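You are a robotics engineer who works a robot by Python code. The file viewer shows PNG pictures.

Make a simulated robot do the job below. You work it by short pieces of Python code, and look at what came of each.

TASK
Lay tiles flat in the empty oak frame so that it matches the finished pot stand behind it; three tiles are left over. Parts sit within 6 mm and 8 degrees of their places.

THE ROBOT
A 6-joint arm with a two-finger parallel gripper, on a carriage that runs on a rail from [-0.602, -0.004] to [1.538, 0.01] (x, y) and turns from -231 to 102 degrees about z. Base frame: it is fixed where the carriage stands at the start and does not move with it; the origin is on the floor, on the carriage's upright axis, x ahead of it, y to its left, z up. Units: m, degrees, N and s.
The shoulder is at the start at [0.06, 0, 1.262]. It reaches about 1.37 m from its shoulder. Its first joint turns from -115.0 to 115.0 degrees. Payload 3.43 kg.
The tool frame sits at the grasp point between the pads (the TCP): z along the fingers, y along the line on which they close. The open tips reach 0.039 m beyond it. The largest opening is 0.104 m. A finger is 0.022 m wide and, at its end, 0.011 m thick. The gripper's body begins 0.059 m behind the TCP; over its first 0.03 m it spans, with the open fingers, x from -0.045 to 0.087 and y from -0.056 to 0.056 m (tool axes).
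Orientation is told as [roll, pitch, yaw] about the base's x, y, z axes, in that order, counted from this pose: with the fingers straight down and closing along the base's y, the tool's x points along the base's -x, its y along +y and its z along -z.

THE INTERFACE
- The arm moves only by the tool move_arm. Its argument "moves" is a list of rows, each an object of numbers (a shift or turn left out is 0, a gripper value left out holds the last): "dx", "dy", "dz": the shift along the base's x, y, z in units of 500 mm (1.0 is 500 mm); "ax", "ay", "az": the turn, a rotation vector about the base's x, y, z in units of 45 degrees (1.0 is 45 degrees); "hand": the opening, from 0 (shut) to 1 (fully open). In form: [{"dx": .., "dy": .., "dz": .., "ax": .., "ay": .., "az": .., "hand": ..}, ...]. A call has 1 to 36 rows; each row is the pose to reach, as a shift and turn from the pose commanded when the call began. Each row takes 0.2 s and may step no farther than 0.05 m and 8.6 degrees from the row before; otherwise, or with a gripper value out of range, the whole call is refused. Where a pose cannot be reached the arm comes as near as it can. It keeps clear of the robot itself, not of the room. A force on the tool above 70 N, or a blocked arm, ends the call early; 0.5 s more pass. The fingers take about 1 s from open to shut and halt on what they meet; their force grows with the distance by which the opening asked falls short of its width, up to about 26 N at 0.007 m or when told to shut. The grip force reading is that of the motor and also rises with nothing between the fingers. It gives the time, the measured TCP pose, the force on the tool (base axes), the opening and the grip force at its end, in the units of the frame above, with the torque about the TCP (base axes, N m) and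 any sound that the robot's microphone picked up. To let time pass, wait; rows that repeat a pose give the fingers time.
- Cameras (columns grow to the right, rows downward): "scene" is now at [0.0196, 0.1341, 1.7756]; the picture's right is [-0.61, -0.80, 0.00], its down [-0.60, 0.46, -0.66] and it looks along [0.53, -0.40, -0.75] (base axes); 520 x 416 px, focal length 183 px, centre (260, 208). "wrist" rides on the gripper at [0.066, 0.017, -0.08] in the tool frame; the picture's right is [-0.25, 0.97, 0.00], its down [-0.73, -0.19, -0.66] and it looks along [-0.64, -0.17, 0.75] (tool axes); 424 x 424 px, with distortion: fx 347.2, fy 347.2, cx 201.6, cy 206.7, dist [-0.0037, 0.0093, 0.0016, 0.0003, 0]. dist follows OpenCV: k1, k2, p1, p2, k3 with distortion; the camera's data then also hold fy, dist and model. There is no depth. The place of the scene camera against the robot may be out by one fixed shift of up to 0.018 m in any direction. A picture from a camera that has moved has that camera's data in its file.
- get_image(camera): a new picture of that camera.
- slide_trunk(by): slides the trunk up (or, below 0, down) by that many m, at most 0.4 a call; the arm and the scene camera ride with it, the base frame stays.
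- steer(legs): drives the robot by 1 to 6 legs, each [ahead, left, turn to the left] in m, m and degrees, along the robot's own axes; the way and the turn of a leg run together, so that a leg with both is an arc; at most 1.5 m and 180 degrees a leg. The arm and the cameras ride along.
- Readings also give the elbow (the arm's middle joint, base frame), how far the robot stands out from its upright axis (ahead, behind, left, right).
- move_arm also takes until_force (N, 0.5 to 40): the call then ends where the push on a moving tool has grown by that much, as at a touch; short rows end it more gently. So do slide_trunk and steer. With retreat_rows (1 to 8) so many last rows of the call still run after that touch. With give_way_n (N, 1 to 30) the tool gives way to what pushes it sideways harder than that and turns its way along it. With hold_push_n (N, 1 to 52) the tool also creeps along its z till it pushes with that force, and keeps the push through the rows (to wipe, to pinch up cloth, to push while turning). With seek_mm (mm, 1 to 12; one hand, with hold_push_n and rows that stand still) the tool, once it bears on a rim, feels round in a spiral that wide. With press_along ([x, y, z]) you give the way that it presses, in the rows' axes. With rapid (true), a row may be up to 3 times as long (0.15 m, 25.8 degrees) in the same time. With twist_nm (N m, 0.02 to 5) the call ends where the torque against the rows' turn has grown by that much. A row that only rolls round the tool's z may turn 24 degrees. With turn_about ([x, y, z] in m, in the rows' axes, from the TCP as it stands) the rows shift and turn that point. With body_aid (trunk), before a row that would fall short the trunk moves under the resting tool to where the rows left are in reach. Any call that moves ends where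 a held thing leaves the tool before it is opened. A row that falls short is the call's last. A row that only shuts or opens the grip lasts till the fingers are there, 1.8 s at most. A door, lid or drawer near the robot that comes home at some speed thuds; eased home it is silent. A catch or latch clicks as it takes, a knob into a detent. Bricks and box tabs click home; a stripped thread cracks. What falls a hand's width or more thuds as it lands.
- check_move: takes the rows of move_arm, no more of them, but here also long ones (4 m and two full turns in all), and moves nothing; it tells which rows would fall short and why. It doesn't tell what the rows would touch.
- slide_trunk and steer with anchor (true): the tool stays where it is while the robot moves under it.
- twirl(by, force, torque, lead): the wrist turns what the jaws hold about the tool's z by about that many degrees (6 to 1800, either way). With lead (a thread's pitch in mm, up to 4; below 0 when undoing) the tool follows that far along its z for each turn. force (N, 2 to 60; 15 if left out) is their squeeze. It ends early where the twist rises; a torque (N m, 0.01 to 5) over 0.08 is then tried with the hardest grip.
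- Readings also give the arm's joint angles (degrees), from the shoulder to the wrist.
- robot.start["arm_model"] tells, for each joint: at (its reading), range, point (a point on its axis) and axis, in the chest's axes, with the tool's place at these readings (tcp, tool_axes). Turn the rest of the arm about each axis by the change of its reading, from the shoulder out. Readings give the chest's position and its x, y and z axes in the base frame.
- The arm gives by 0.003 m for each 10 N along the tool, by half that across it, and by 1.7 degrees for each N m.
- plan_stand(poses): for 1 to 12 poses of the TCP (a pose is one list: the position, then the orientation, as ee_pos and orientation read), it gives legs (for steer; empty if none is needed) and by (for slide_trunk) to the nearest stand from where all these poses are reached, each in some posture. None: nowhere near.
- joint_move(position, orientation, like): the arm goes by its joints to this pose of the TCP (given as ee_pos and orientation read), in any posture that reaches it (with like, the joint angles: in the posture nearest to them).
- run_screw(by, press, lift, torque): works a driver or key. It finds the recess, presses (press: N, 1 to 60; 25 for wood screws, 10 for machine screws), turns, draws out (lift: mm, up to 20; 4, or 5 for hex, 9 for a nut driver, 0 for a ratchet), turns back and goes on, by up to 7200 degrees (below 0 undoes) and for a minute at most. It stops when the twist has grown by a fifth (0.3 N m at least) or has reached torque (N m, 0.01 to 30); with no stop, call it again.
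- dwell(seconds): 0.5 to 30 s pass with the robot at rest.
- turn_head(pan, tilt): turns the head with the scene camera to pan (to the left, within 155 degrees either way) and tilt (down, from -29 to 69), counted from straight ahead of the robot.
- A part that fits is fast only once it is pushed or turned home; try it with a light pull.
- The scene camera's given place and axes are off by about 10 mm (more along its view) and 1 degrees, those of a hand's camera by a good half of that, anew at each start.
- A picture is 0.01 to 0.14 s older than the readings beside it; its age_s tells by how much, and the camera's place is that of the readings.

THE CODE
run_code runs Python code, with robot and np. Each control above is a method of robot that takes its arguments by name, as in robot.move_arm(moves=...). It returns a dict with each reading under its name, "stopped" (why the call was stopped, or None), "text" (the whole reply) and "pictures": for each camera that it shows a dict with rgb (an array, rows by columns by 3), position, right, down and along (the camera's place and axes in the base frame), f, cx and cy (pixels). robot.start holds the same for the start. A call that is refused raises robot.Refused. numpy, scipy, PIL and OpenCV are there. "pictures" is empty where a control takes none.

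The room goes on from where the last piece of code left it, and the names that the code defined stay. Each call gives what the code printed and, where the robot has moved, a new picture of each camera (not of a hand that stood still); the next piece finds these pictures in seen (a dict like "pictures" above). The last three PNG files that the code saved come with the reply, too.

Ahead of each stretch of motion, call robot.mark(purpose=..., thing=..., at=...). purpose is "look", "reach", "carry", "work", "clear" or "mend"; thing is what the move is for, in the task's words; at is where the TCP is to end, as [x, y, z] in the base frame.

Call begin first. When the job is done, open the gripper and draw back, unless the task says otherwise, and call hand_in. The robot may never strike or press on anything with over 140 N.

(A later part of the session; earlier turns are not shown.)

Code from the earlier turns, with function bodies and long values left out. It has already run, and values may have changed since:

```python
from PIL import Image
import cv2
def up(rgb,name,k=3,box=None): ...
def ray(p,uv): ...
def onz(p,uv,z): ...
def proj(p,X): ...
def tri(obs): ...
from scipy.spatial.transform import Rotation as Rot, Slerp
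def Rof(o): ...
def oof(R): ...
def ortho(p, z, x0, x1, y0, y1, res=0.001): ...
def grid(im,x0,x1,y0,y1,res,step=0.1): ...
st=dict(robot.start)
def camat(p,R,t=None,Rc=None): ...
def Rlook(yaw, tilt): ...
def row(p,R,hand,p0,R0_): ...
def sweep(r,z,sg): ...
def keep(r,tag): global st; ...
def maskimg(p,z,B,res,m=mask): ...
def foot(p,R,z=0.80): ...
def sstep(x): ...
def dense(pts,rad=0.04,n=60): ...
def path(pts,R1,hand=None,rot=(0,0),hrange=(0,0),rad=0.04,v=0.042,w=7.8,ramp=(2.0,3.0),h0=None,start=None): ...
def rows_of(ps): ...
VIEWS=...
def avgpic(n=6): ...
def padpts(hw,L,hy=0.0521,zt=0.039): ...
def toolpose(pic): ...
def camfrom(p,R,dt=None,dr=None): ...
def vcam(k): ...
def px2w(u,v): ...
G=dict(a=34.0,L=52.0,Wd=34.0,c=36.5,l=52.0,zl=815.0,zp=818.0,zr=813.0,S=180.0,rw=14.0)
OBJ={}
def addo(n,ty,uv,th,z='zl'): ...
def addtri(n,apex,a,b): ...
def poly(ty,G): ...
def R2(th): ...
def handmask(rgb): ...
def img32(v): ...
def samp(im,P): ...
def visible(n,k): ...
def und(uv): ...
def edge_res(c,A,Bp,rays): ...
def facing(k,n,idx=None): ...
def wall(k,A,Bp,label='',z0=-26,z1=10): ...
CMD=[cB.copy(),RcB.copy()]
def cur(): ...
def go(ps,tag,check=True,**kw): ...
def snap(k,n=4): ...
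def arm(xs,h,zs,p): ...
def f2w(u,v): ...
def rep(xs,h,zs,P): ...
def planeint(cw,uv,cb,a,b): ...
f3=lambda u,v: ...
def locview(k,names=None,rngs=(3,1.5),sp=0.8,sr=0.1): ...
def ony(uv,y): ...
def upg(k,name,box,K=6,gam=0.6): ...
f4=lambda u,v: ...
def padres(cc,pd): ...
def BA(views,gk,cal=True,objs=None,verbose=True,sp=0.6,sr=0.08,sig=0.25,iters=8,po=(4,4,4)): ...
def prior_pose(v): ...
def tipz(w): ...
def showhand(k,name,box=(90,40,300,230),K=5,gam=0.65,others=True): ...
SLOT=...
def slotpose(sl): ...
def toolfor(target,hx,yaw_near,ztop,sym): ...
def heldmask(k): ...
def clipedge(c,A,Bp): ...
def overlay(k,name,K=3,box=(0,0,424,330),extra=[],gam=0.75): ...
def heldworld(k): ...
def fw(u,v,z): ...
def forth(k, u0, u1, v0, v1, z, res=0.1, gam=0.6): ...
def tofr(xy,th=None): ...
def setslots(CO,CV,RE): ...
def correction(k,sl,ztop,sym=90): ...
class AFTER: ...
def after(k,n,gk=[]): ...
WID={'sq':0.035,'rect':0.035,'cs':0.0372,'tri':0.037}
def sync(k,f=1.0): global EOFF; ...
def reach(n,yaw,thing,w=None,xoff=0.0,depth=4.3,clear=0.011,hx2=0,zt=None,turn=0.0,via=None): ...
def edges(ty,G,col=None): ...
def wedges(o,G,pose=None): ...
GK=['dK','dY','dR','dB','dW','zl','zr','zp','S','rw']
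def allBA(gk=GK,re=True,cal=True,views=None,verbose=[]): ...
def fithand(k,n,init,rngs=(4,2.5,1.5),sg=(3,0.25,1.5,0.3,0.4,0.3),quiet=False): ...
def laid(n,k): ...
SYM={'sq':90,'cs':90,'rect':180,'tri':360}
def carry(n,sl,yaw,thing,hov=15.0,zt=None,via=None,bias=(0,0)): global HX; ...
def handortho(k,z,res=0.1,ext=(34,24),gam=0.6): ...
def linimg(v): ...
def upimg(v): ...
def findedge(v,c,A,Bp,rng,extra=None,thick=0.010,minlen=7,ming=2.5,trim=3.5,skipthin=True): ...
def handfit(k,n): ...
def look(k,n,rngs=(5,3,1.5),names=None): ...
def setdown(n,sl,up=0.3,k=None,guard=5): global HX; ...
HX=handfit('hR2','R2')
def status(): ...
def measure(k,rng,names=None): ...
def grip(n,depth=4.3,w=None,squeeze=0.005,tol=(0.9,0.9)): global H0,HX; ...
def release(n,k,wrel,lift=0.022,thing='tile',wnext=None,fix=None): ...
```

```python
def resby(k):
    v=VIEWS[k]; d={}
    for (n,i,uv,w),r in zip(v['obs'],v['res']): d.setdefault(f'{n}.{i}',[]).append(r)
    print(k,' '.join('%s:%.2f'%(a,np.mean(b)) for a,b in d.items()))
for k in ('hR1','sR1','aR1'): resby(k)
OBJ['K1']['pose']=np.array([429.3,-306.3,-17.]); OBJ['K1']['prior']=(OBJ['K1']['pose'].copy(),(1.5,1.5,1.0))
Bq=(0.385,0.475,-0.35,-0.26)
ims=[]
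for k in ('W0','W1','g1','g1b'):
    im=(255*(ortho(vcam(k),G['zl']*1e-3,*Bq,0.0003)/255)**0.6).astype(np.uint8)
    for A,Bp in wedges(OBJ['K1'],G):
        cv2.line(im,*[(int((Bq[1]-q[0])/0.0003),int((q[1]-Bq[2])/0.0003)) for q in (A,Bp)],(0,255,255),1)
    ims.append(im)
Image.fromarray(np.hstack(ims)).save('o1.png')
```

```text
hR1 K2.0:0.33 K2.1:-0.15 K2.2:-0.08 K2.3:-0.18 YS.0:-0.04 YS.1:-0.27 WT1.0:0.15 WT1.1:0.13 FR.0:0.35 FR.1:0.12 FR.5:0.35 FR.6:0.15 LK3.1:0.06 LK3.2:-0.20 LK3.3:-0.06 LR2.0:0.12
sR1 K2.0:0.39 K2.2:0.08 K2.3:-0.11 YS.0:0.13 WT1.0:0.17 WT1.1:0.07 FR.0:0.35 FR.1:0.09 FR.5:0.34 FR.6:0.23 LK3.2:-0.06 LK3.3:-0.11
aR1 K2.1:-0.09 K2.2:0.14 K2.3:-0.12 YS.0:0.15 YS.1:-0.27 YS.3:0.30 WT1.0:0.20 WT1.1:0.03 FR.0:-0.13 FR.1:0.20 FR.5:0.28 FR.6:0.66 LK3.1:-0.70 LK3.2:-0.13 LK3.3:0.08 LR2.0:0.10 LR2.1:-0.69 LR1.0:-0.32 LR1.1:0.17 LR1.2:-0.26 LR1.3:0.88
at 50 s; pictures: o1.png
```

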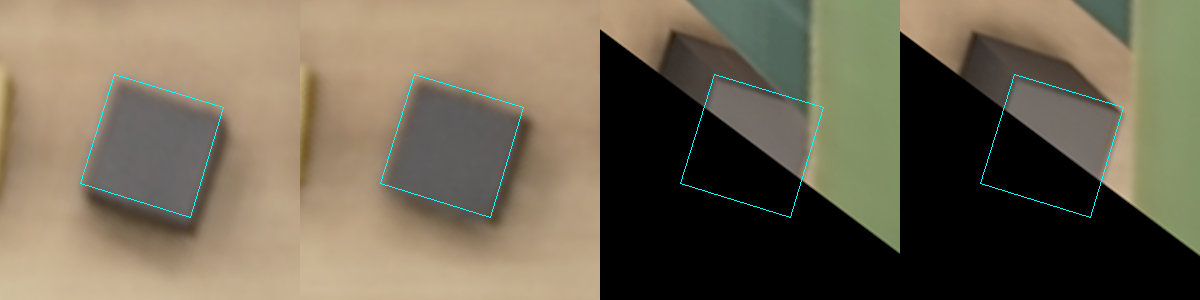

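```python
OBJ['K1']['pose']=np.array([428.8,-305.9,-17.]); OBJ['K1']['prior']=(OBJ['K1']['pose'].copy(),(1.5,1.5,1.5))
EOFF=np.array([0.2,0.2,-0.9])*1e-3
reach('K1',-191,'black square tile',xoff=-2.0,depth=4.5,clear=0.015)
```

```text
K1 reach rows 11 t 53.1 p [0.4304, -0.3065, 0.8344] o [0.0, 0.3, 169.0] err mm [-0.4 -0.2 -0.8] [-0.1 -0.3 -0. ] F [-0.3, -0.8, -0.7] T [0.0, 0.02, 0.01] w 0.0499 g 0.1 J [-5.9, 53.7, 0.0, 121.4, 2.0, 4.7, 164.7] stop None
    ["joints allow a turn about the tool's z of: [10.0, -340.0]"]
view rK1 cam tool [ 0.4296 -0.3071  0.8349] [ -0.07   0.28 168.91] cam-cmd [-1.  -0.6 -1.2] ee-cmd [-0.2 -0.  -1.7]
rK1 33 mad px 0.15 corr [ 0.2  -0.08 -1.03  0.02  0.01 -0.  ]
tile in tool [-0.6  -1.63 19.79] angle 7.0 depth at contact 6.12 true-cmd [-0.36 -0.4  -2.52] [ 0.01 -0.27 -0.06]
at 53 s; pictures: scene, wrist, o1.png
```

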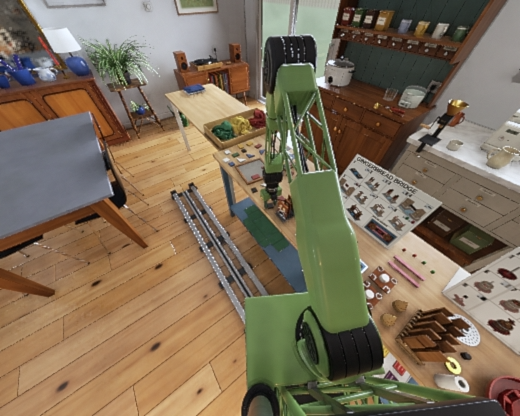

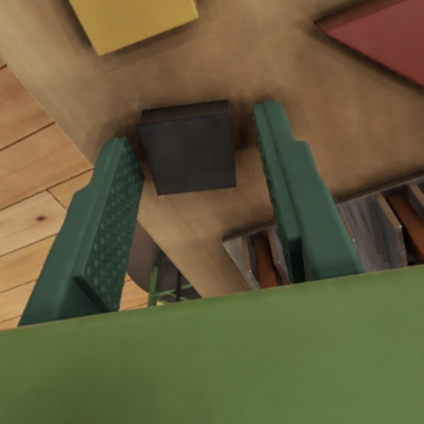

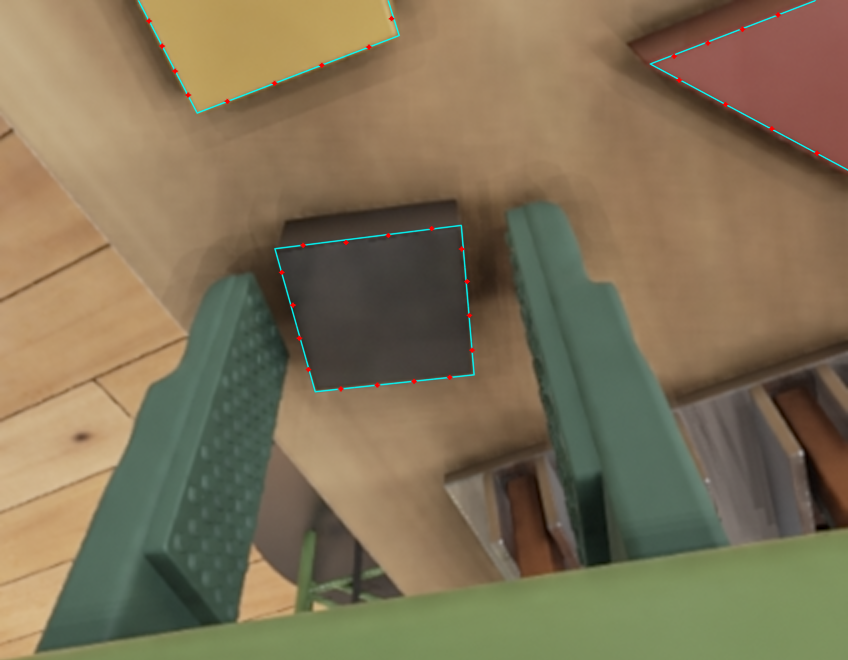

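```python
grip('K1',depth=4.4)
EOFF=np.array([0.4,0.0,-1.0])*1e-3
carry('K1','K+-',-97,'black square tile to the far left corner of the frame',hov=10)
```

```text
K1 grip rows 3 t 54.3 p [0.4304, -0.3058, 0.8346] o [0.0, 0.3, 169.0] err mm [-0.7 -1.1 -2.4] [-0.1 -0.3 -0. ] F [0.5, -0.5, -0.7] T [0.01, -0.01, 0.02] w 0.0357 g 15.2 J [-6.0, 53.5, 0.0, 121.4, 2.0, 4.8, 164.8] stop None
    ['mean force: [0.15, -0.08, 0.06]', "joints allow a turn about the tool's z of: [10.0, -340.0]"]
view gK1 cam tool [ 0.43   -0.3064  0.8365] [  0.02   0.38 168.89] cam-cmd [-0.9 -1.5 -1.4] ee-cmd [-0.5 -0.9 -3.3]
expected [ -0.61   0.15 180.    21.31   0.     0.  ]
in hand [ -1.16   0.06 180.19  20.99  -0.09  -0.07] +- [0.24 0.11 0.19 0.31 0.28 0.2 ] res by edge {0: 0.56, 1: 0.08, 3: -0.05}
depth 5.11
yaw [  0.    0.  -96.6]
K1 carry rows 18 t 58.4 p [0.8138, -0.4873, 0.855] o [0.0, 0.0, -97.0] err mm [ 1.1 -0.7 -0.1] [-0.   0.  -0.4] F [-0.3, -0.1, -1.5] T [0.04, -0.01, 0.03] w 0.0357 g 14.7 J [-5.6, 74.6, 0.0, 46.8, 0.1, 58.7, 72.3] stop None
    ["joints allow a turn about the tool's z of: [100.0, -240.0]"]
view hK1 cam tool [ 0.8144 -0.4886  0.8558] [ -0.09   0.17 -96.98] cam-cmd [ 2.1 -2.  -0.2] ee-cmd [ 1.5 -0.7 -1.1]
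in hand [ -2.09   0.06 180.05  20.95  -0.12   0.04] +- [0.22 0.11 0.19 0.3  0.26 0.19] res by edge {0: 0.64, 1: 0.04, 3: 0.37}
hK1 28 mad px 0.35 corr [-0.46 -0.66 -0.03 -0.05 -0.02 -0.08]
true-cmd [ 1.32 -1.98 -0.68] [ 0.07  0.03 -0.46] | held in frame [ 74.12 -75.76  -0.32] top 834.44 tilt [0.1 0. ] sd [0.06 0.2  0.24 0.07 0.06 0.04]
held in frame [ 74.12 -75.76  -0.32] top 834.44 slot (73.0, -73.0, 0) -> shift [ -0.79   2.88 -10.37] turn 0.32
at 58 s; pictures: scene, wrist, o3.png, o1.png
```

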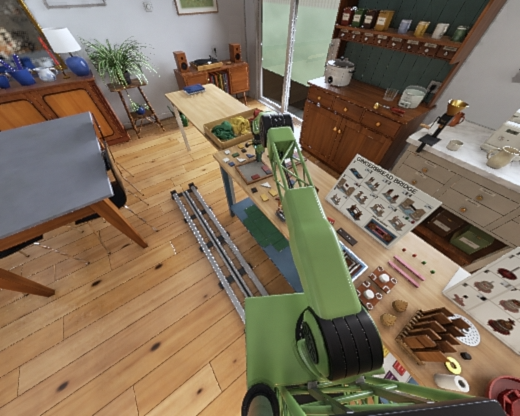

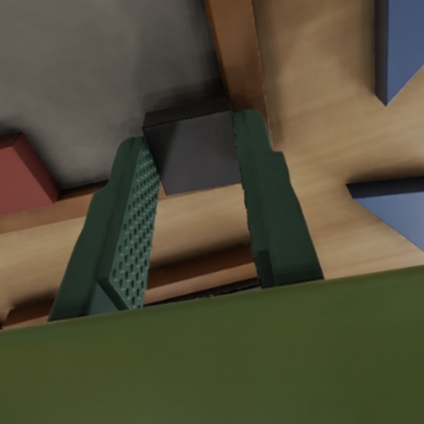

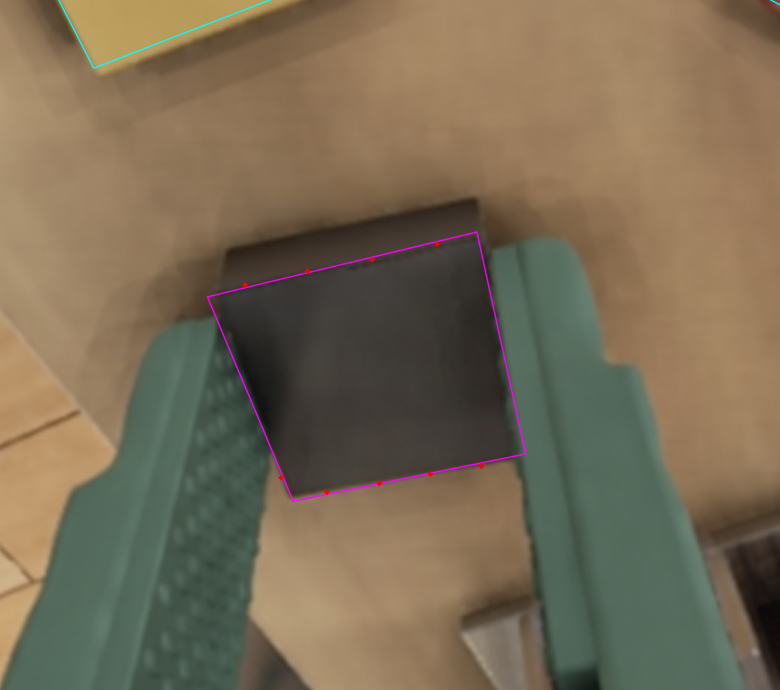

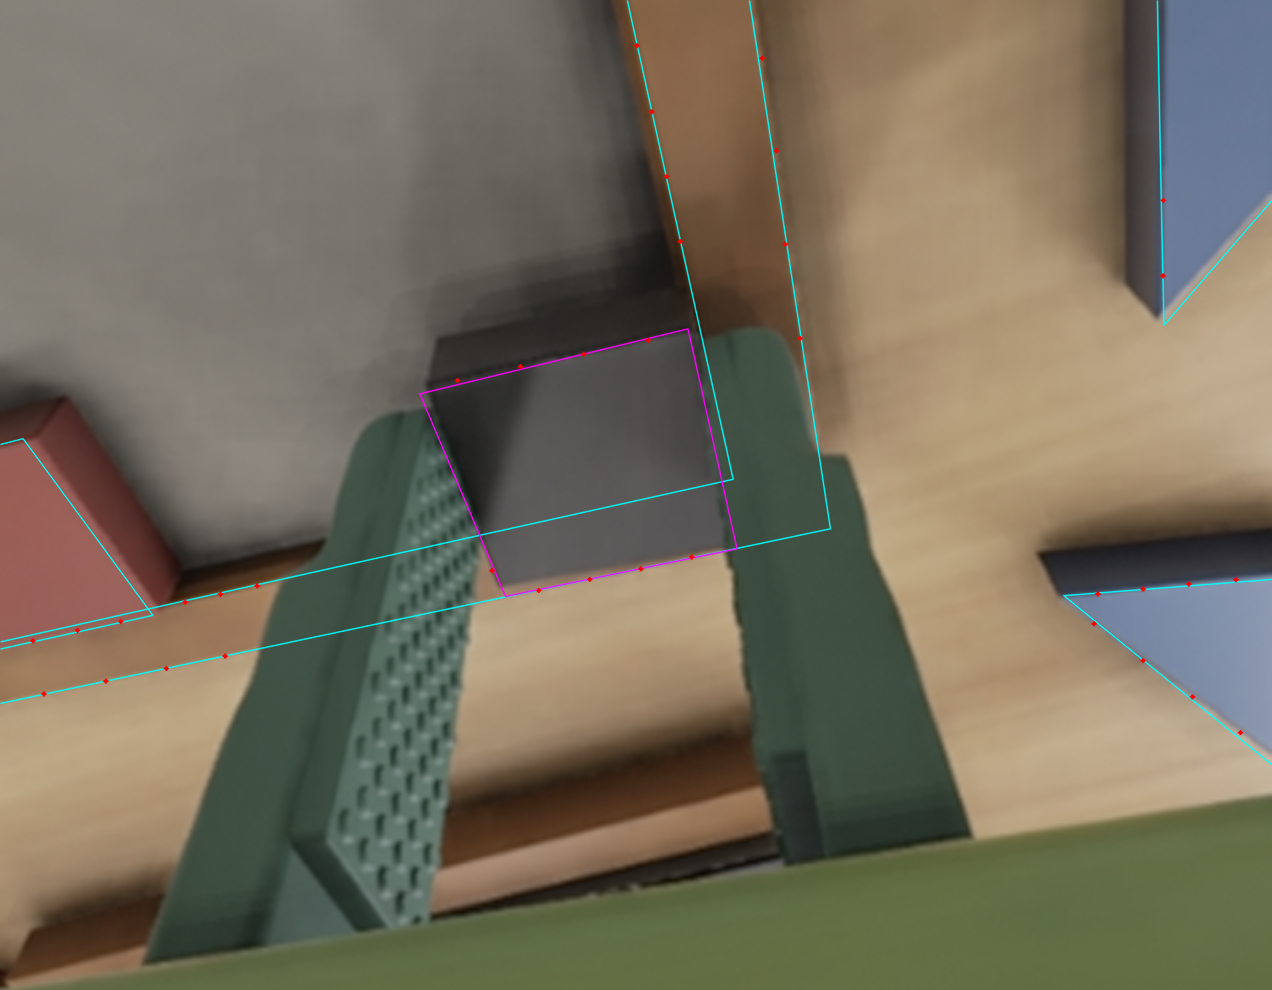

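```python
x=fithand('gK1','K1',H0+[0,0,2,0,0,0],sg=(2,0.3,3,0.35,0.3,0.2))
x2=fithand('hK1','K1',x,rngs=(1.5,1.5),sg=(2,0.3,3,0.35,0.3,0.2)); heldmask('hK1')
for rng in (5,3,1.5):
    v=VIEWS['hK1']; measure('hK1',rng); allBA(GK+['sc'],re=False)
resby('hK1'); print(OBJ['FR']['pose']); status()
overlay('hK1','o2.png')
ims=[handortho(k,21.2,ext=(24,24)) for k in ('gK1','hK1')]
Image.fromarray(np.hstack(ims)).resize((1440,810),Image.BICUBIC).save('o1.png')
correction('hK1','K+-',G['zp'])
```

```text
in hand [ -1.38   0.16 182.32  21.21  -0.09  -0.  ] +- [0.24 0.18 0.55 0.31 0.27 0.2 ] res by edge {0: -0.01, 1: 0.05, 3: 0.26}
in hand [ -1.66   0.3  183.55  21.31  -0.03  -0.02] +- [0.24 0.19 0.55 0.31 0.28 0.2 ] res by edge {0: -0.08, 1: 0.09, 3: 0.01}
Traceback (most recent call last):
  File "code54", line 5, in <module>
    v=VIEWS['hK1']; measure('hK1',rng); allBA(GK+['sc'],re=False)
                                        ~~~~~^^^^^^^^^^^^^^^^^^^^
  File "code40", line 21, in allBA
    BA(views,gk,cal=cal,sp=0.45,sr=0.07,verbose=verbose or [views[-1]],po=(2,2,2))
    ~~^^^^^^^^^^^^^^^^^^^^^^^^^^^^^^^^^^^^^^^^^^^^^^^^^^^^^^^^^^^^^^^^^^^^^^^^^^^^
  File "code31", line 12, in BA
    alln=sorted({o[0] for k in views for o in VIEWS[k]['obs']})
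                                              ~~~~~~~~^^^^^^^
KeyError: 'obs'
at 58 s; pictures: none, as the robot has not moved
```

```python
for k in VIEWS:
    if 'obs' not in VIEWS[k]: locview(k,rngs=(4,1.5),sp=0.45,sr=0.07)
for rng in (5,3,1.5):
    measure('hK1',rng); allBA(GK+['sc'],re=False)
resby('hK1'); print(OBJ['FR']['pose'],G['sc']); status()
overlay('hK1','o2.png')
ims=[handortho(k,21.2,ext=(24,24)) for k in ('gK1','hK1')]
Image.fromarray(np.hstack(ims)).resize((1440,810),Image.BICUBIC).save('o1.png')
correction('hK1','K+-',G['zp'])
```

```text
gK1 17 mad px 0.10 corr [ 0.47  0.08 -0.47  0.03 -0.    0.03]
cal [  6.31   4.37 -15.91  -0.19  -0.43   0.  ] +- [0.18 0.09 0.33 0.03 0.04 0.04] pad [10.42 69.66  0.9  18.84] padrms 0.65
dK 0.75(0.07) dY 0.70(0.07) dR 0.82(0.08) dB 0.91(0.07) dW 0.60(0.07) zl 813.92(0.34) zr 818.45(0.37) zp 824.24(0.36) S 184.49(0.18) rw 13.22(0.03) sc 0.99(0.00)
hK1 33 mad px 0.08 corr [-0.5  -0.29  0.34 -0.02 -0.   -0.  ]
cal [  6.41   4.4  -16.01  -0.19  -0.45   0.01] +- [0.18 0.09 0.32 0.03 0.04 0.04] pad [10.43 69.72  0.93 18.82] padrms 0.64
dK 0.78(0.07) dY 0.72(0.07) dR 0.84(0.08) dB 0.93(0.07) dW 0.63(0.07) zl 814.01(0.34) zr 818.54(0.37) zp 824.29(0.36) S 184.38(0.18) rw 13.23(0.03) sc 1.00(0.00)
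hK1 35 mad px 0.12 corr [-0.5   0.1   0.99 -0.    0.03 -0.03]
cal [  6.44   4.41 -16.04  -0.19  -0.45   0.01] +- [0.18 0.09 0.32 0.03 0.04 0.04] pad [10.43 69.73  0.94 18.82] padrms 0.64
dK 0.79(0.07) dY 0.73(0.07) dR 0.84(0.08) dB 0.94(0.07) dW 0.64(0.07) zl 814.03(0.34) zr 818.57(0.37) zp 824.31(0.36) S 184.36(0.18) rw 13.23(0.03) sc 1.00(0.00)
hK1 35 mad px 0.12 corr [-0.49  0.16  1.16  0.01  0.03 -0.04]
hK1 BT1.0:-0.01 BT1.1:-0.01 BT2.0:-0.00 BT2.1:-0.02 FR.2:0.02 FR.3:0.35 FR.4:-0.24 FR.7:0.03 LR2.2:-0.40 LR2.3:0.21
[ 748.7395735  -406.81094249   -6.79237929] 0.9966795171669268
LK3 [-73.09 -72.77   0.26] | LR2 [-28.51 -72.51  -0.08] | LR1 [-73.24  27.08   0.09] | 
held in frame [ 74.26 -74.36  -3.78] top 835.26 slot (73.0, -73.0, 0) -> shift [ -1.09   1.5  -10.95] turn 3.78
at 58 s; pictures: o2.png, o1.png
```

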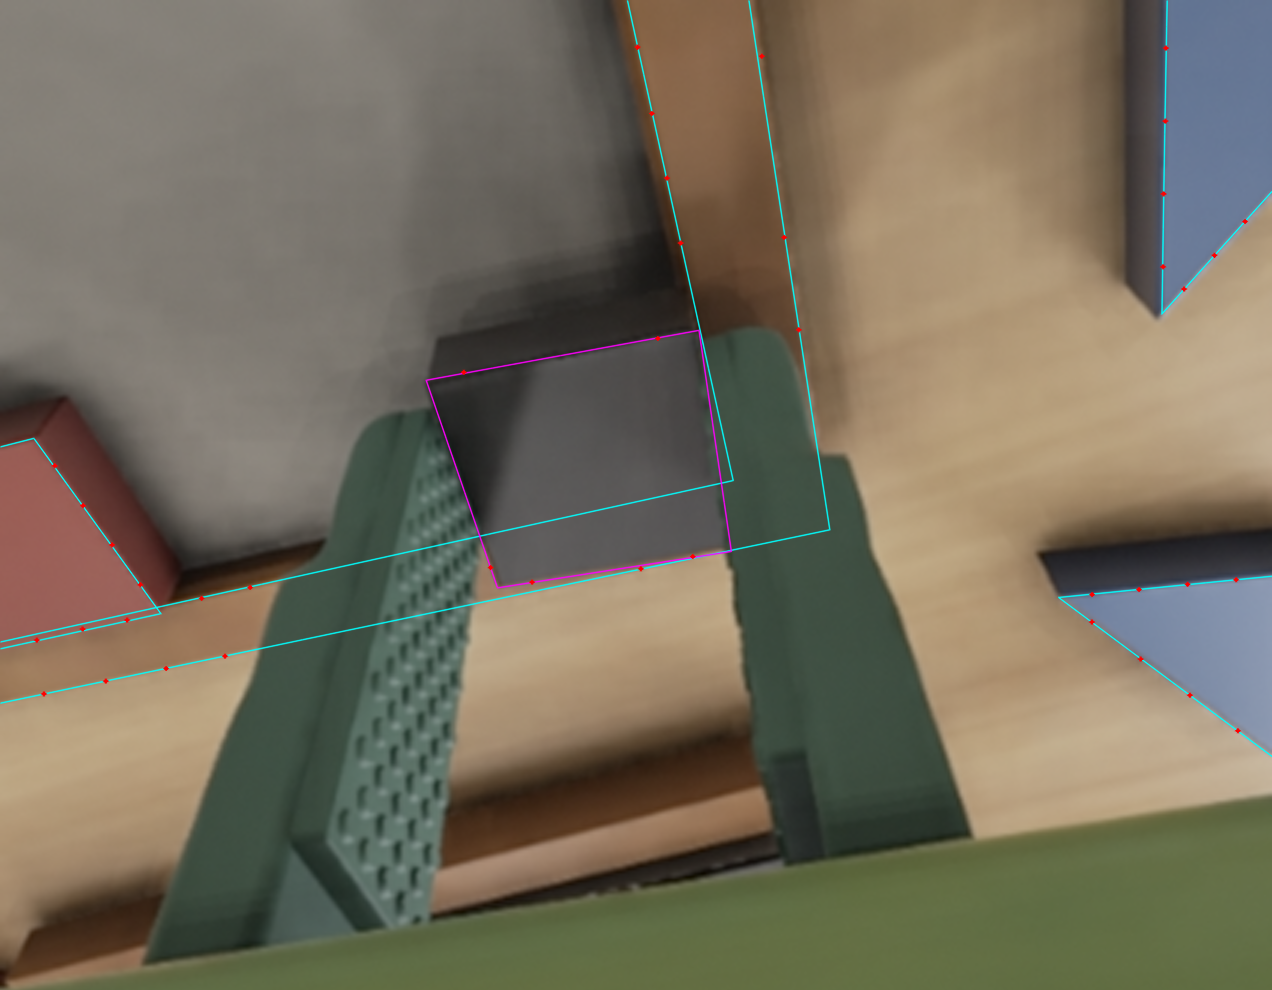

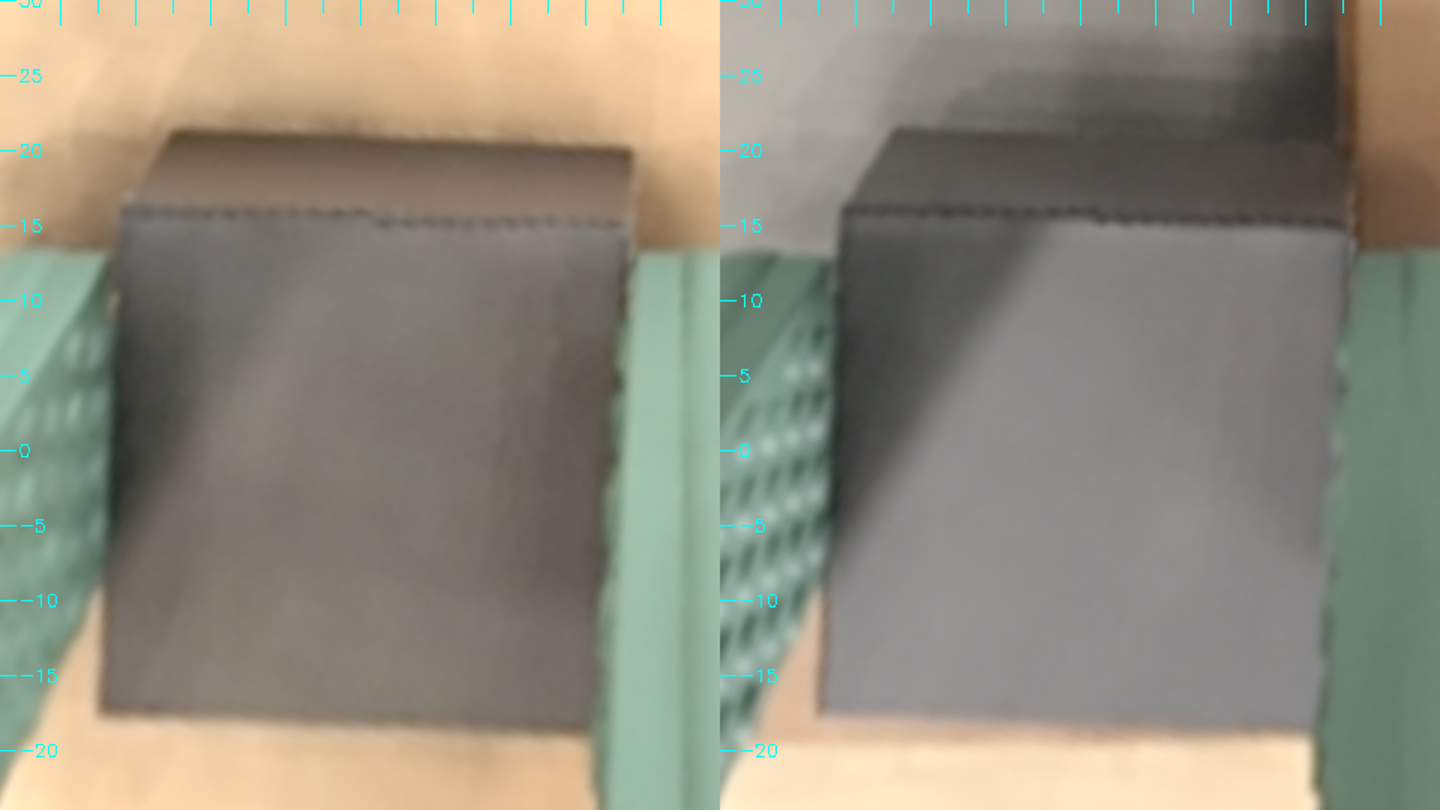

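```python
def handfit(k,n):
    flat=OBJ[n]['ty']!='tri'
    return fithand(k,n,H0,sg=(2,0.15 if flat else 0.3,1.0,0.35,0.3,0.2))
def samehand(k,n):
    """take the held tile as it was gripped, and tell how well its edges agree"""
    x=fithand(k,n,HX,rngs=(1.5,),sg=(1,0.15,1.0,0.2,0.2,0.2),quiet=True); print('   slip?',(x-HX).round(2),len(VIEWS[k]['hand'][3]))
    ob=VIEWS[k]['hand'][3]; g=VIEWS['g'+n]['hand']; VIEWS[k]['hand']=(g[0],g[1],g[2],ob); return HX
def look(k,n,rngs=(5,3,1.5),names=None):
    snap(k); x=samehand(k,n); heldmask(k); p,R=locview(k,names,rngs=rngs,sp=0.5,sr=0.07)
    c,th,tilt=heldworld(k); print('true-cmd',((p-CMD[0])*1000).round(2),Rot.from_matrix(R@CMD[1].T).as_rotvec(degrees=True).round(2),'| held in frame',tofr(c,th).round(2),'top %.2f'%c[2],'tilt',tilt.round(1),'sd',VIEWS[k]['sd'].round(2))
    return x
HX=VIEWS['gK1']['hand'][1].copy(); samehand('hK1','K1')
SLOT['K+-']=(72.9,-72.9,0)
r=setdown('K1','K+-')
```

```text
slip? [-0.21  0.04  0.82  0.05  0.05 -0.04] 4
held in frame [ 74.12 -74.08  -2.56] top 835.37 slot (72.9, -72.9, 0) -> shift [ -1.08   1.31 -10.76] turn 2.56
K1 set rows 7 t 60.2 p [0.8111, -0.4858, 0.8452] o [0.0, 0.2, -94.3] err mm [-0.5 -0.5  0.9] [ 0.2 -0.  -0.2] F [1.3, 0.7, 0.6] T [0.03, -0.03, -0.03] w 0.0357 g 14.7 J [-5.6, 74.8, 0.0, 47.7, 0.3, 57.6, 69.6] stop stopped in row 7: the force on the tool changed by as much as was asked; the commanded pose now lies on the row's line, as far along as the tool got
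    ["joints allow a turn about the tool's z of: [100.0, -240.0]", "stopped in row 7: the force on the tool changed by as much as was asked; the commanded pose now lies on the row's line, as far along as the tool got"]
view sK1 cam tool [ 0.8098 -0.4861  0.8467] [ -0.05   0.2  -94.33] cam-cmd [-1.4 -0.8  1.4] ee-cmd [-0.1 -0.5 -0.1]
   slip? [-0.21  0.14 -0.16  0.18  0.15 -0.06] 7
sK1 35 mad px 0.09 corr [ 0.48  0.35  0.79  0.01  0.   -0.03]
true-cmd [-0.25 -0.31  1.42] [ 0.21  0.02 -0.3 ] | held in frame [ 71.29 -72.2    0.12] top 825.52 tilt [ 0.  -0.1] sd [0.05 0.12 0.09 0.07 0.05 0.03]
at 60 s; pictures: scene, wrist, o2.png
```

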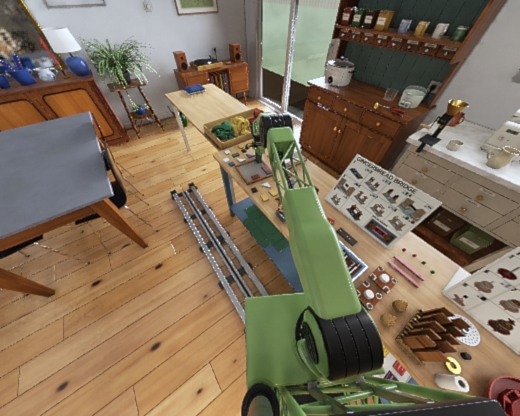

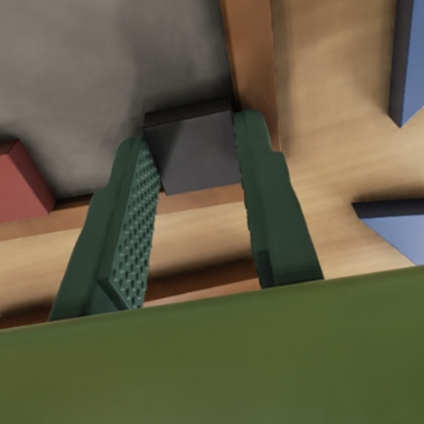

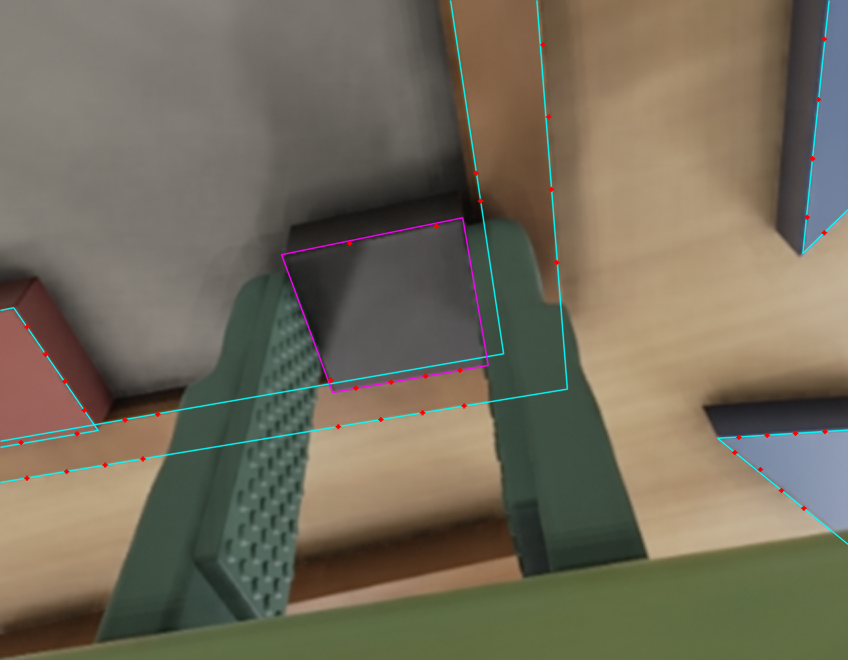

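```python
def nudge(n,du,dv,dz,dth=0,guard=5,tag='n'):
    global HX
    d=np.r_[R2(OBJ['FR']['pose'][2])@[du,dv],dz]*1e-3; p,R=cur(); Rn=Rot.from_euler('z',dth,degrees=True).as_matrix()@R
    r=go([(p+d*0.6,Rn,None),(p+d,Rn,None),(p+d,Rn,None)],n+' nudge',until_force=guard)
    HX=look(tag+n,n); overlay(tag+n,'o2.png',K=2); return r
r=nudge('K1',1.5,-0.6,0)
```

```text
K1 nudge rows 3 t 61.0 p [0.8124, -0.4854, 0.8455] o [-0.1, 0.2, -94.3] err mm [-0.6  0.7  1.2] [ 0.2  0.1 -0.2] F [-0.4, 2.0, -1.1] T [0.07, 0.02, -0.08] w 0.0357 g 14.4 J [-5.6, 75.0, 0.0, 47.1, 0.2, 58.1, 69.6] stop None
    ["joints allow a turn about the tool's z of: [100.0, -240.0]"]
view nK1 cam tool [ 0.8123 -0.4854  0.8465] [ -0.08   0.28 -94.4 ] cam-cmd [-0.3  0.7  1.2] ee-cmd [-0.2  0.7  0.2]
   slip? [-0.09 -0.    0.32  0.08  0.11 -0.01] 6
nK1 38 mad px 0.11 corr [ 0.05 -0.42  0.8  -0.01  0.08 -0.03]
true-cmd [-0.21  0.26  1.5 ] [ 0.25  0.15 -0.35] | held in frame [ 72.72 -72.21   0.07] top 825.59 tilt [ 0.2 -0.2] sd [0.04 0.11 0.09 0.06 0.04 0.03]
at 61 s; pictures: scene, wrist, o2.png
```

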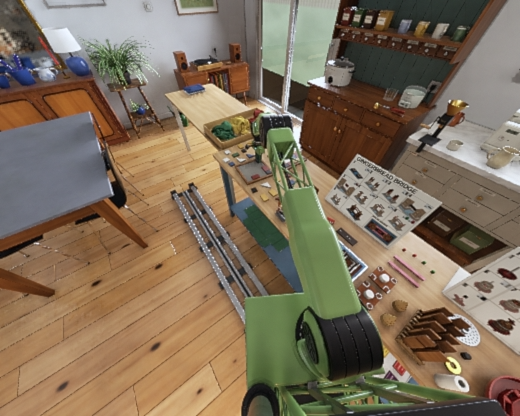

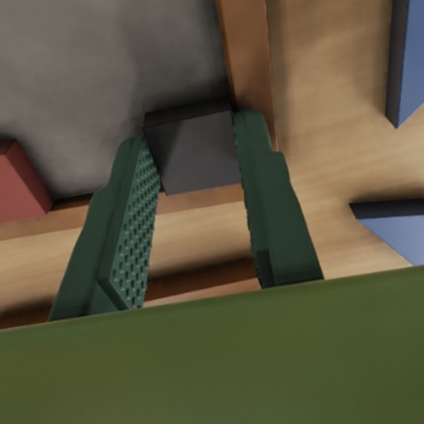

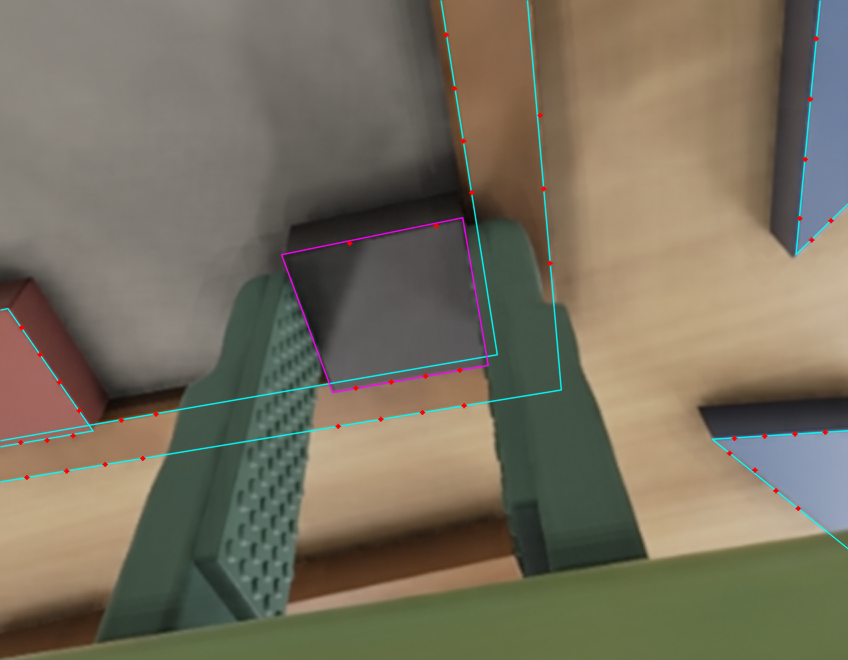

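```python
release('K1','nK1',0.041,thing='black square tile',wnext=0.046)
allBA(GK+['sc']); status(); resby('aK1'); overlay('aK1','o1.png'); print(OBJ['K2']['pose'],OBJ['K2']['sd'],OBJ['FR']['pose'])
print({k:round(v['corr'][2],1) for k,v in VIEWS.items()})
```

```text
K1 release rows 5 t 62.5 p [0.8126, -0.4871, 0.8691] o [-0.1, 0.2, -94.3] err mm [-0.4 -1.   2.8] [ 0.2  0.1 -0.2] F [0.5, -0.3, 0.3] T [0.0, -0.01, -0.01] w 0.0458 g 0.0 J [-5.6, 73.7, 0.0, 47.4, 0.2, 59.0, 69.6] stop None
    ["joints allow a turn about the tool's z of: [100.0, -240.0]"]
view aK1 cam tool [ 0.8131 -0.4877  0.8684] [  0.02   0.25 -94.4 ] cam-cmd [ 0.5 -1.6  1.1] ee-cmd [-0.  -1.   1.8]
aK1 56 mad px 0.21 corr [-0.21  0.85 -0.25  0.04  0.05 -0.02]
laid K1 [ 73.02 -72.78   1.72] +- [0.08 0.13 0.38] true-cmd [ 0.05 -0.45  1.19]
LK3 [-73.09 -72.77   0.26] | LR2 [-28.51 -72.51  -0.08] | LR1 [-73.24  27.08   0.09] | LK1 [ 73.02 -72.78   1.72] | 
cal [  6.52   4.43 -16.1   -0.2   -0.47   0.02] +- [0.16 0.09 0.3  0.03 0.04 0.04] pad [10.44 69.77  0.97 18.81] padrms 0.63
dK 0.79(0.07) dY 0.74(0.07) dR 0.84(0.08) dB 0.92(0.07) dW 0.65(0.07) zl 814.07(0.32) zr 818.55(0.34) zp 824.28(0.33) S 184.31(0.16) rw 13.24(0.03) sc 1.00(0.00)
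aK1 60 mad px 0.21 corr [-0.28  0.75 -0.39  0.01  0.02 -0.  ]
LK3 [-73.07 -72.78   0.25] | LR2 [-28.45 -72.51  -0.1 ] | LR1 [-73.22  27.09   0.11] | LK1 [ 73.02 -73.14   1.48] | 
aK1 BT1.0:0.25 BT1.1:0.07 BT2.0:0.19 BT2.1:0.09 BT2.2:0.15 FR.2:-0.06 FR.3:0.85 FR.4:-0.30 FR.7:0.18 LR2.0:-0.47 LR2.2:-0.04 LR2.3:-0.07 LK1.0:-0.05 LK1.1:-0.21 LK1.2:0.13 LK1.3:-0.27
[ 591.43591274 -299.44693779   -9.69346778] [0.1932537  0.16541361 0.47305455] [ 748.73881975 -406.86880947   -6.80050995]
{'W0': np.float64(-0.1), 'W1': np.float64(-0.2), 'A': np.float64(0.1), 'B': np.float64(0.6), 'B2': np.float64(0.4), 'g1': np.float64(0.2), 'g1b': np.float64(0.3), 'g1d': np.float64(-0.6), 'h1': np.float64(-0.1), 'h1b': np.float64(-0.0), 'a1': np.float64(-0.2), 'rR2': np.float64(0.6), 'gR2': np.float64(0.2), 'hR2': np.float64(0.0), 'sR2': np.float64(0.2), 'aR2': np.float64(-0.0), 'rR1': np.float64(-0.1), 'gR1': np.float64(0.2), 'hR1': np.float64(-1.1), 'sR1': np.float64(-0.5), 'aR1': np.float64(-0.9), 'rK1': np.float64(-0.6), 'gK1': np.float64(-0.1), 'hK1': np.float64(1.0), 'sK1': np.float64(0.6), 'nK1': np.float64(0.6), 'aK1': np.float64(-0.4)}
at 63 s; pictures: scene, wrist, o1.png
```

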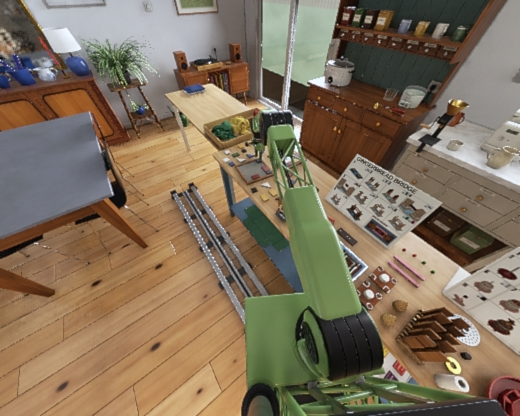

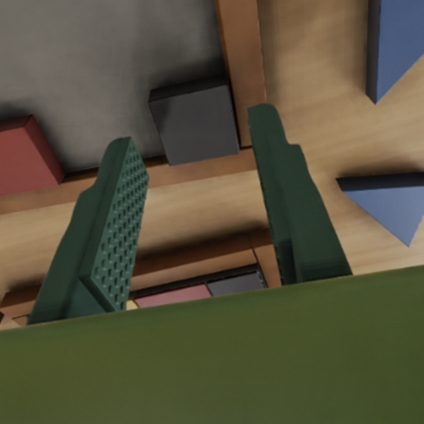

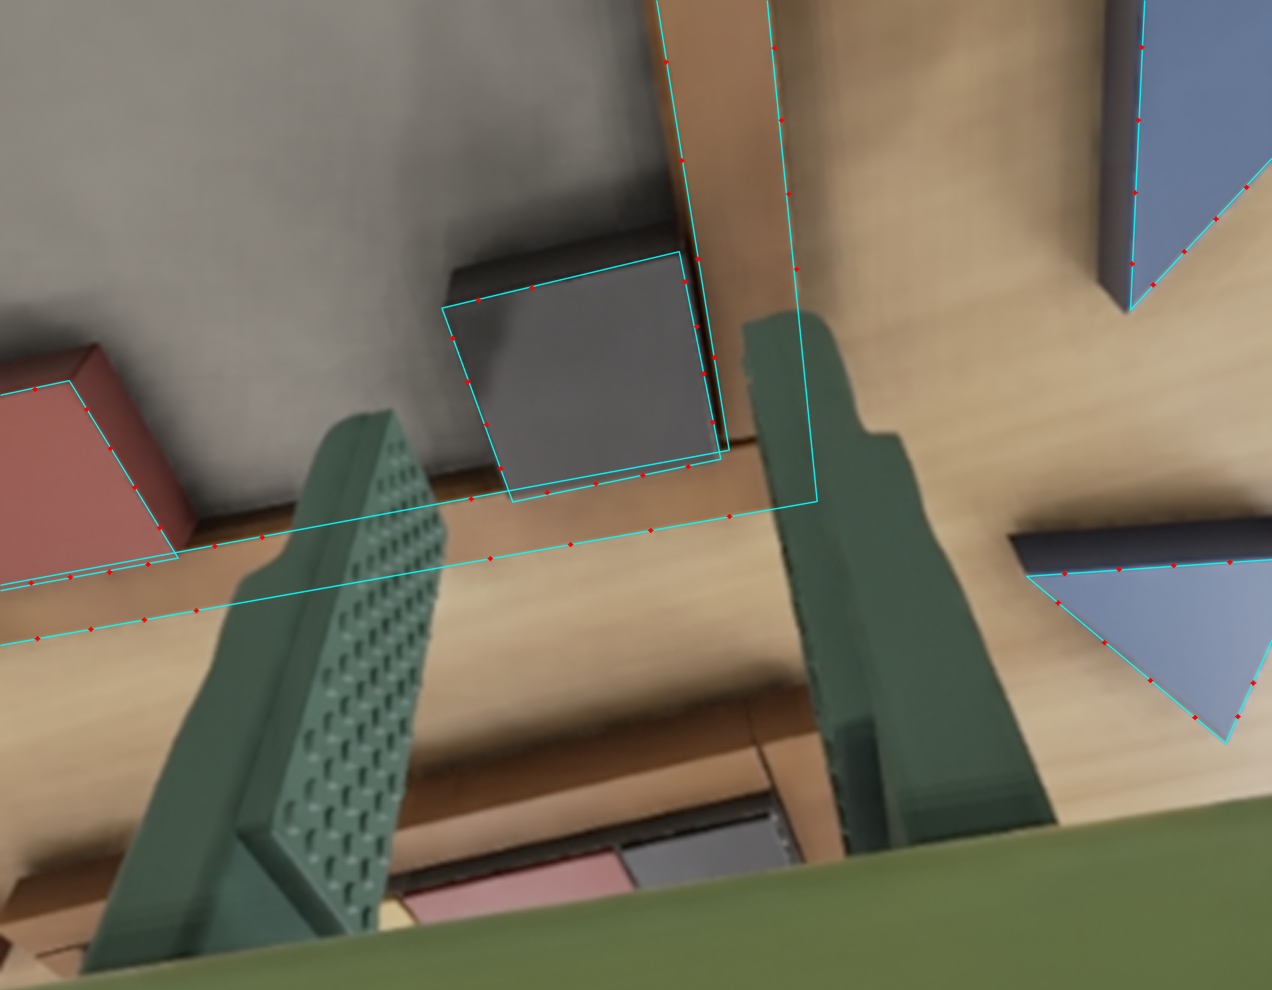

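```python
CMD[0]=CMD[0]+[0,0,0.0019]
EOFF=np.array([-0.2,0.0,-0.9])*1e-3
reach('K2',OBJ['K2']['pose'][2]-90,'black square tile',depth=4.2)
```

```text
K2 reach rows 12 t 65.4 p [0.5904, -0.2979, 0.8343] o [0.2, 0.3, -100.0] err mm [-1.   1.5 -1.5] [ 0.3 -0.2 -0.3] F [0.5, 0.2, 0.6] T [-0.01, 0.0, -0.02] w 0.0458 g 0.0 J [-11.0, 57.7, 0.0, 101.4, 0.8, 20.7, 79.9] stop None
    ["joints allow a turn about the tool's z of: [90.0, -250.0]"]
view rK2 cam tool [ 0.5916 -0.299   0.8342] [   0.26    0.33 -100.07] cam-cmd [-0.1  0.4 -2.5] ee-cmd [-1.2  1.5 -2.4]
rK2 42 mad px 0.22 corr [ 0.11 -1.05  0.71  0.03  0.06 -0.  ]
tile in tool [-0.02  0.61 20.91] angle -0.1 depth at contact 5.02 true-cmd [-0.54 -0.07 -1.72] [ 0.3  -0.23 -0.36]
at 65 s; pictures: scene, wrist, o1.png
```

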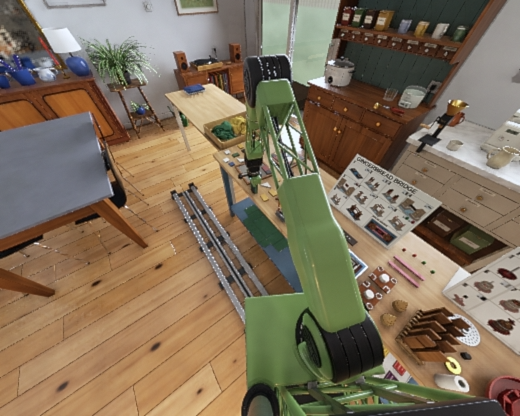

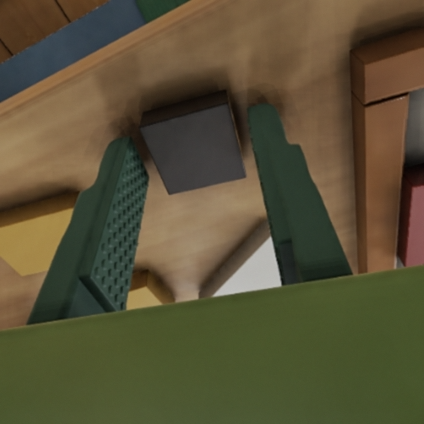

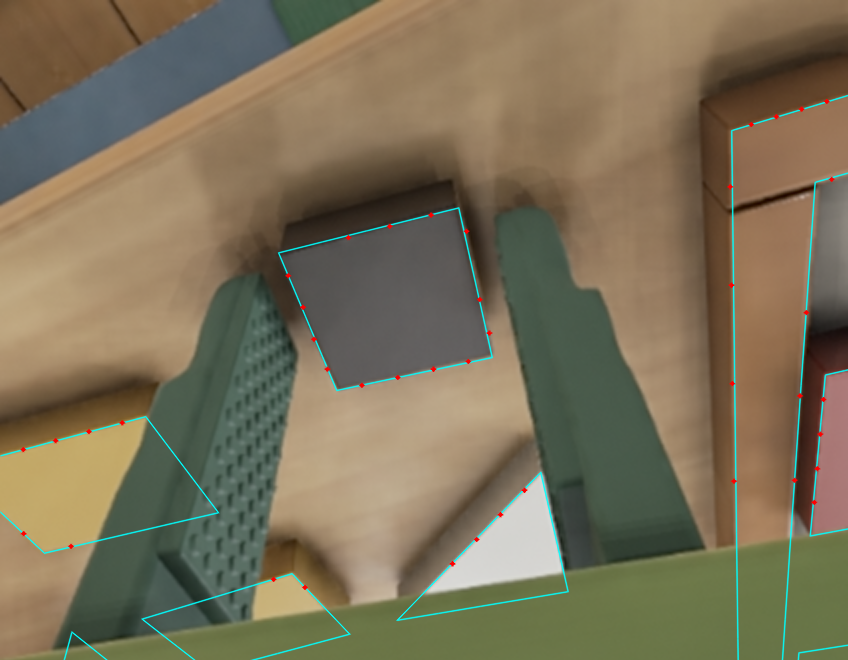

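```python
EBAR=np.array([-0.3,0.0,-0.7])*1e-3
def setdown(n,sl,up=0.6,k=None,guard=5,blend=0.55):
    global HX
    k=k or 'h'+n; d,dth=correction(k,sl,G['zp']+up,SYM[OBJ[n]['ty']])
    d=d+blend*(VIEWS[k]['pose'][0]-CMD[0]-EBAR)
    p,R=cur(); Rz=Rot.from_euler('z',dth,degrees=True).as_matrix(); Rn=Rz@R
    off=R@np.array([HX[0],HX[1],HX[3]])*1e-3; d=d-(Rz@off-off)
    fs=(0.04,0.14,0.4,0.68,0.88,0.97,1.0)
    r=go([(p+d*[1,1,f],Rn,None) for f in fs],n+' set',until_force=guard)
    k='s'+n; HX=look(k,n); overlay(k,'o2.png',K=2); return r
grip('K2',depth=4.0)
EOFF=np.array([0.2,0.0,-0.9])*1e-3
carry('K2','K-+',-97,'black square tile to the near right corner of the frame',hov=15,zt=0.875)
```

```text
K2 grip rows 3 t 66.2 p [0.5917, -0.3, 0.8359] o [0.2, 0.3, -100.0] err mm [-0.3 -0.4 -0.9] [ 0.3 -0.2 -0.3] F [0.2, 0.6, -0.2] T [-0.03, 0.0, 0.0] w 0.0347 g 15.0 J [-11.0, 57.6, 0.0, 101.2, 0.8, 21.0, 79.9] stop None
    ['mean force: [0.08, 0.33, -0.29]', "joints allow a turn about the tool's z of: [90.0, -250.0]"]
view gK2 cam tool [ 0.5919 -0.3003  0.8371] [  0.32   0.27 -99.97] cam-cmd [-0.3 -0.7 -0.6] ee-cmd [-0.5 -0.4 -1.8]
expected [ -0.03   0.15 -90.    21.73   0.     0.  ]
in hand [  0.76  -0.06 -90.22  21.77   0.22   0.04] +- [0.19 0.1  0.34 0.27 0.25 0.2 ] res by edge {0: -0.34, 1: 0.21, 2: -0.14, 3: -0.76}
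depth 4.16
yaw [  0.   0. -97.]
K2 carry rows 7 t 68.1 p [0.6877, -0.328, 0.86] o [0.3, 0.2, -97.3] err mm [ 2.8 -1.5 -1. ] [ 0.2 -0.3 -0.3] F [-0.1, -1.0, -0.6] T [0.0, -0.01, 0.01] w 0.0347 g 15.0 J [-11.4, 60.4, 0.0, 85.9, 0.4, 33.5, 78.1] stop None
    ["joints allow a turn about the tool's z of: [90.0, -250.0]"]
view hK2 cam tool [ 0.6867 -0.3274  0.8595] [  0.09   0.21 -97.28] cam-cmd [ 2.1 -0.9 -2.4] ee-cmd [ 3.  -1.5 -1.9]
   slip? [0.07 0.01 0.16 0.06 0.13 0.02] 9
hK2 27 mad px 0.22 corr [ 1.03  0.67  1.22 -0.08  0.02  0.06]
true-cmd [ 3.58 -0.55 -0.96] [ 0.1  -0.17 -0.21] | held in frame [-69.52  72.9   -0.21] top 839.22 tilt [-0.2 -0.3] sd [0.12 0.11 0.24 0.06 0.06 0.04]
held in frame [-69.52  72.9   -0.21] top 839.22 slot (-73.0, 73.0, 0) -> shift [ -3.45   0.51 -14.94] turn 0.21
at 68 s; pictures: scene, wrist, o3.png, o1.png
```

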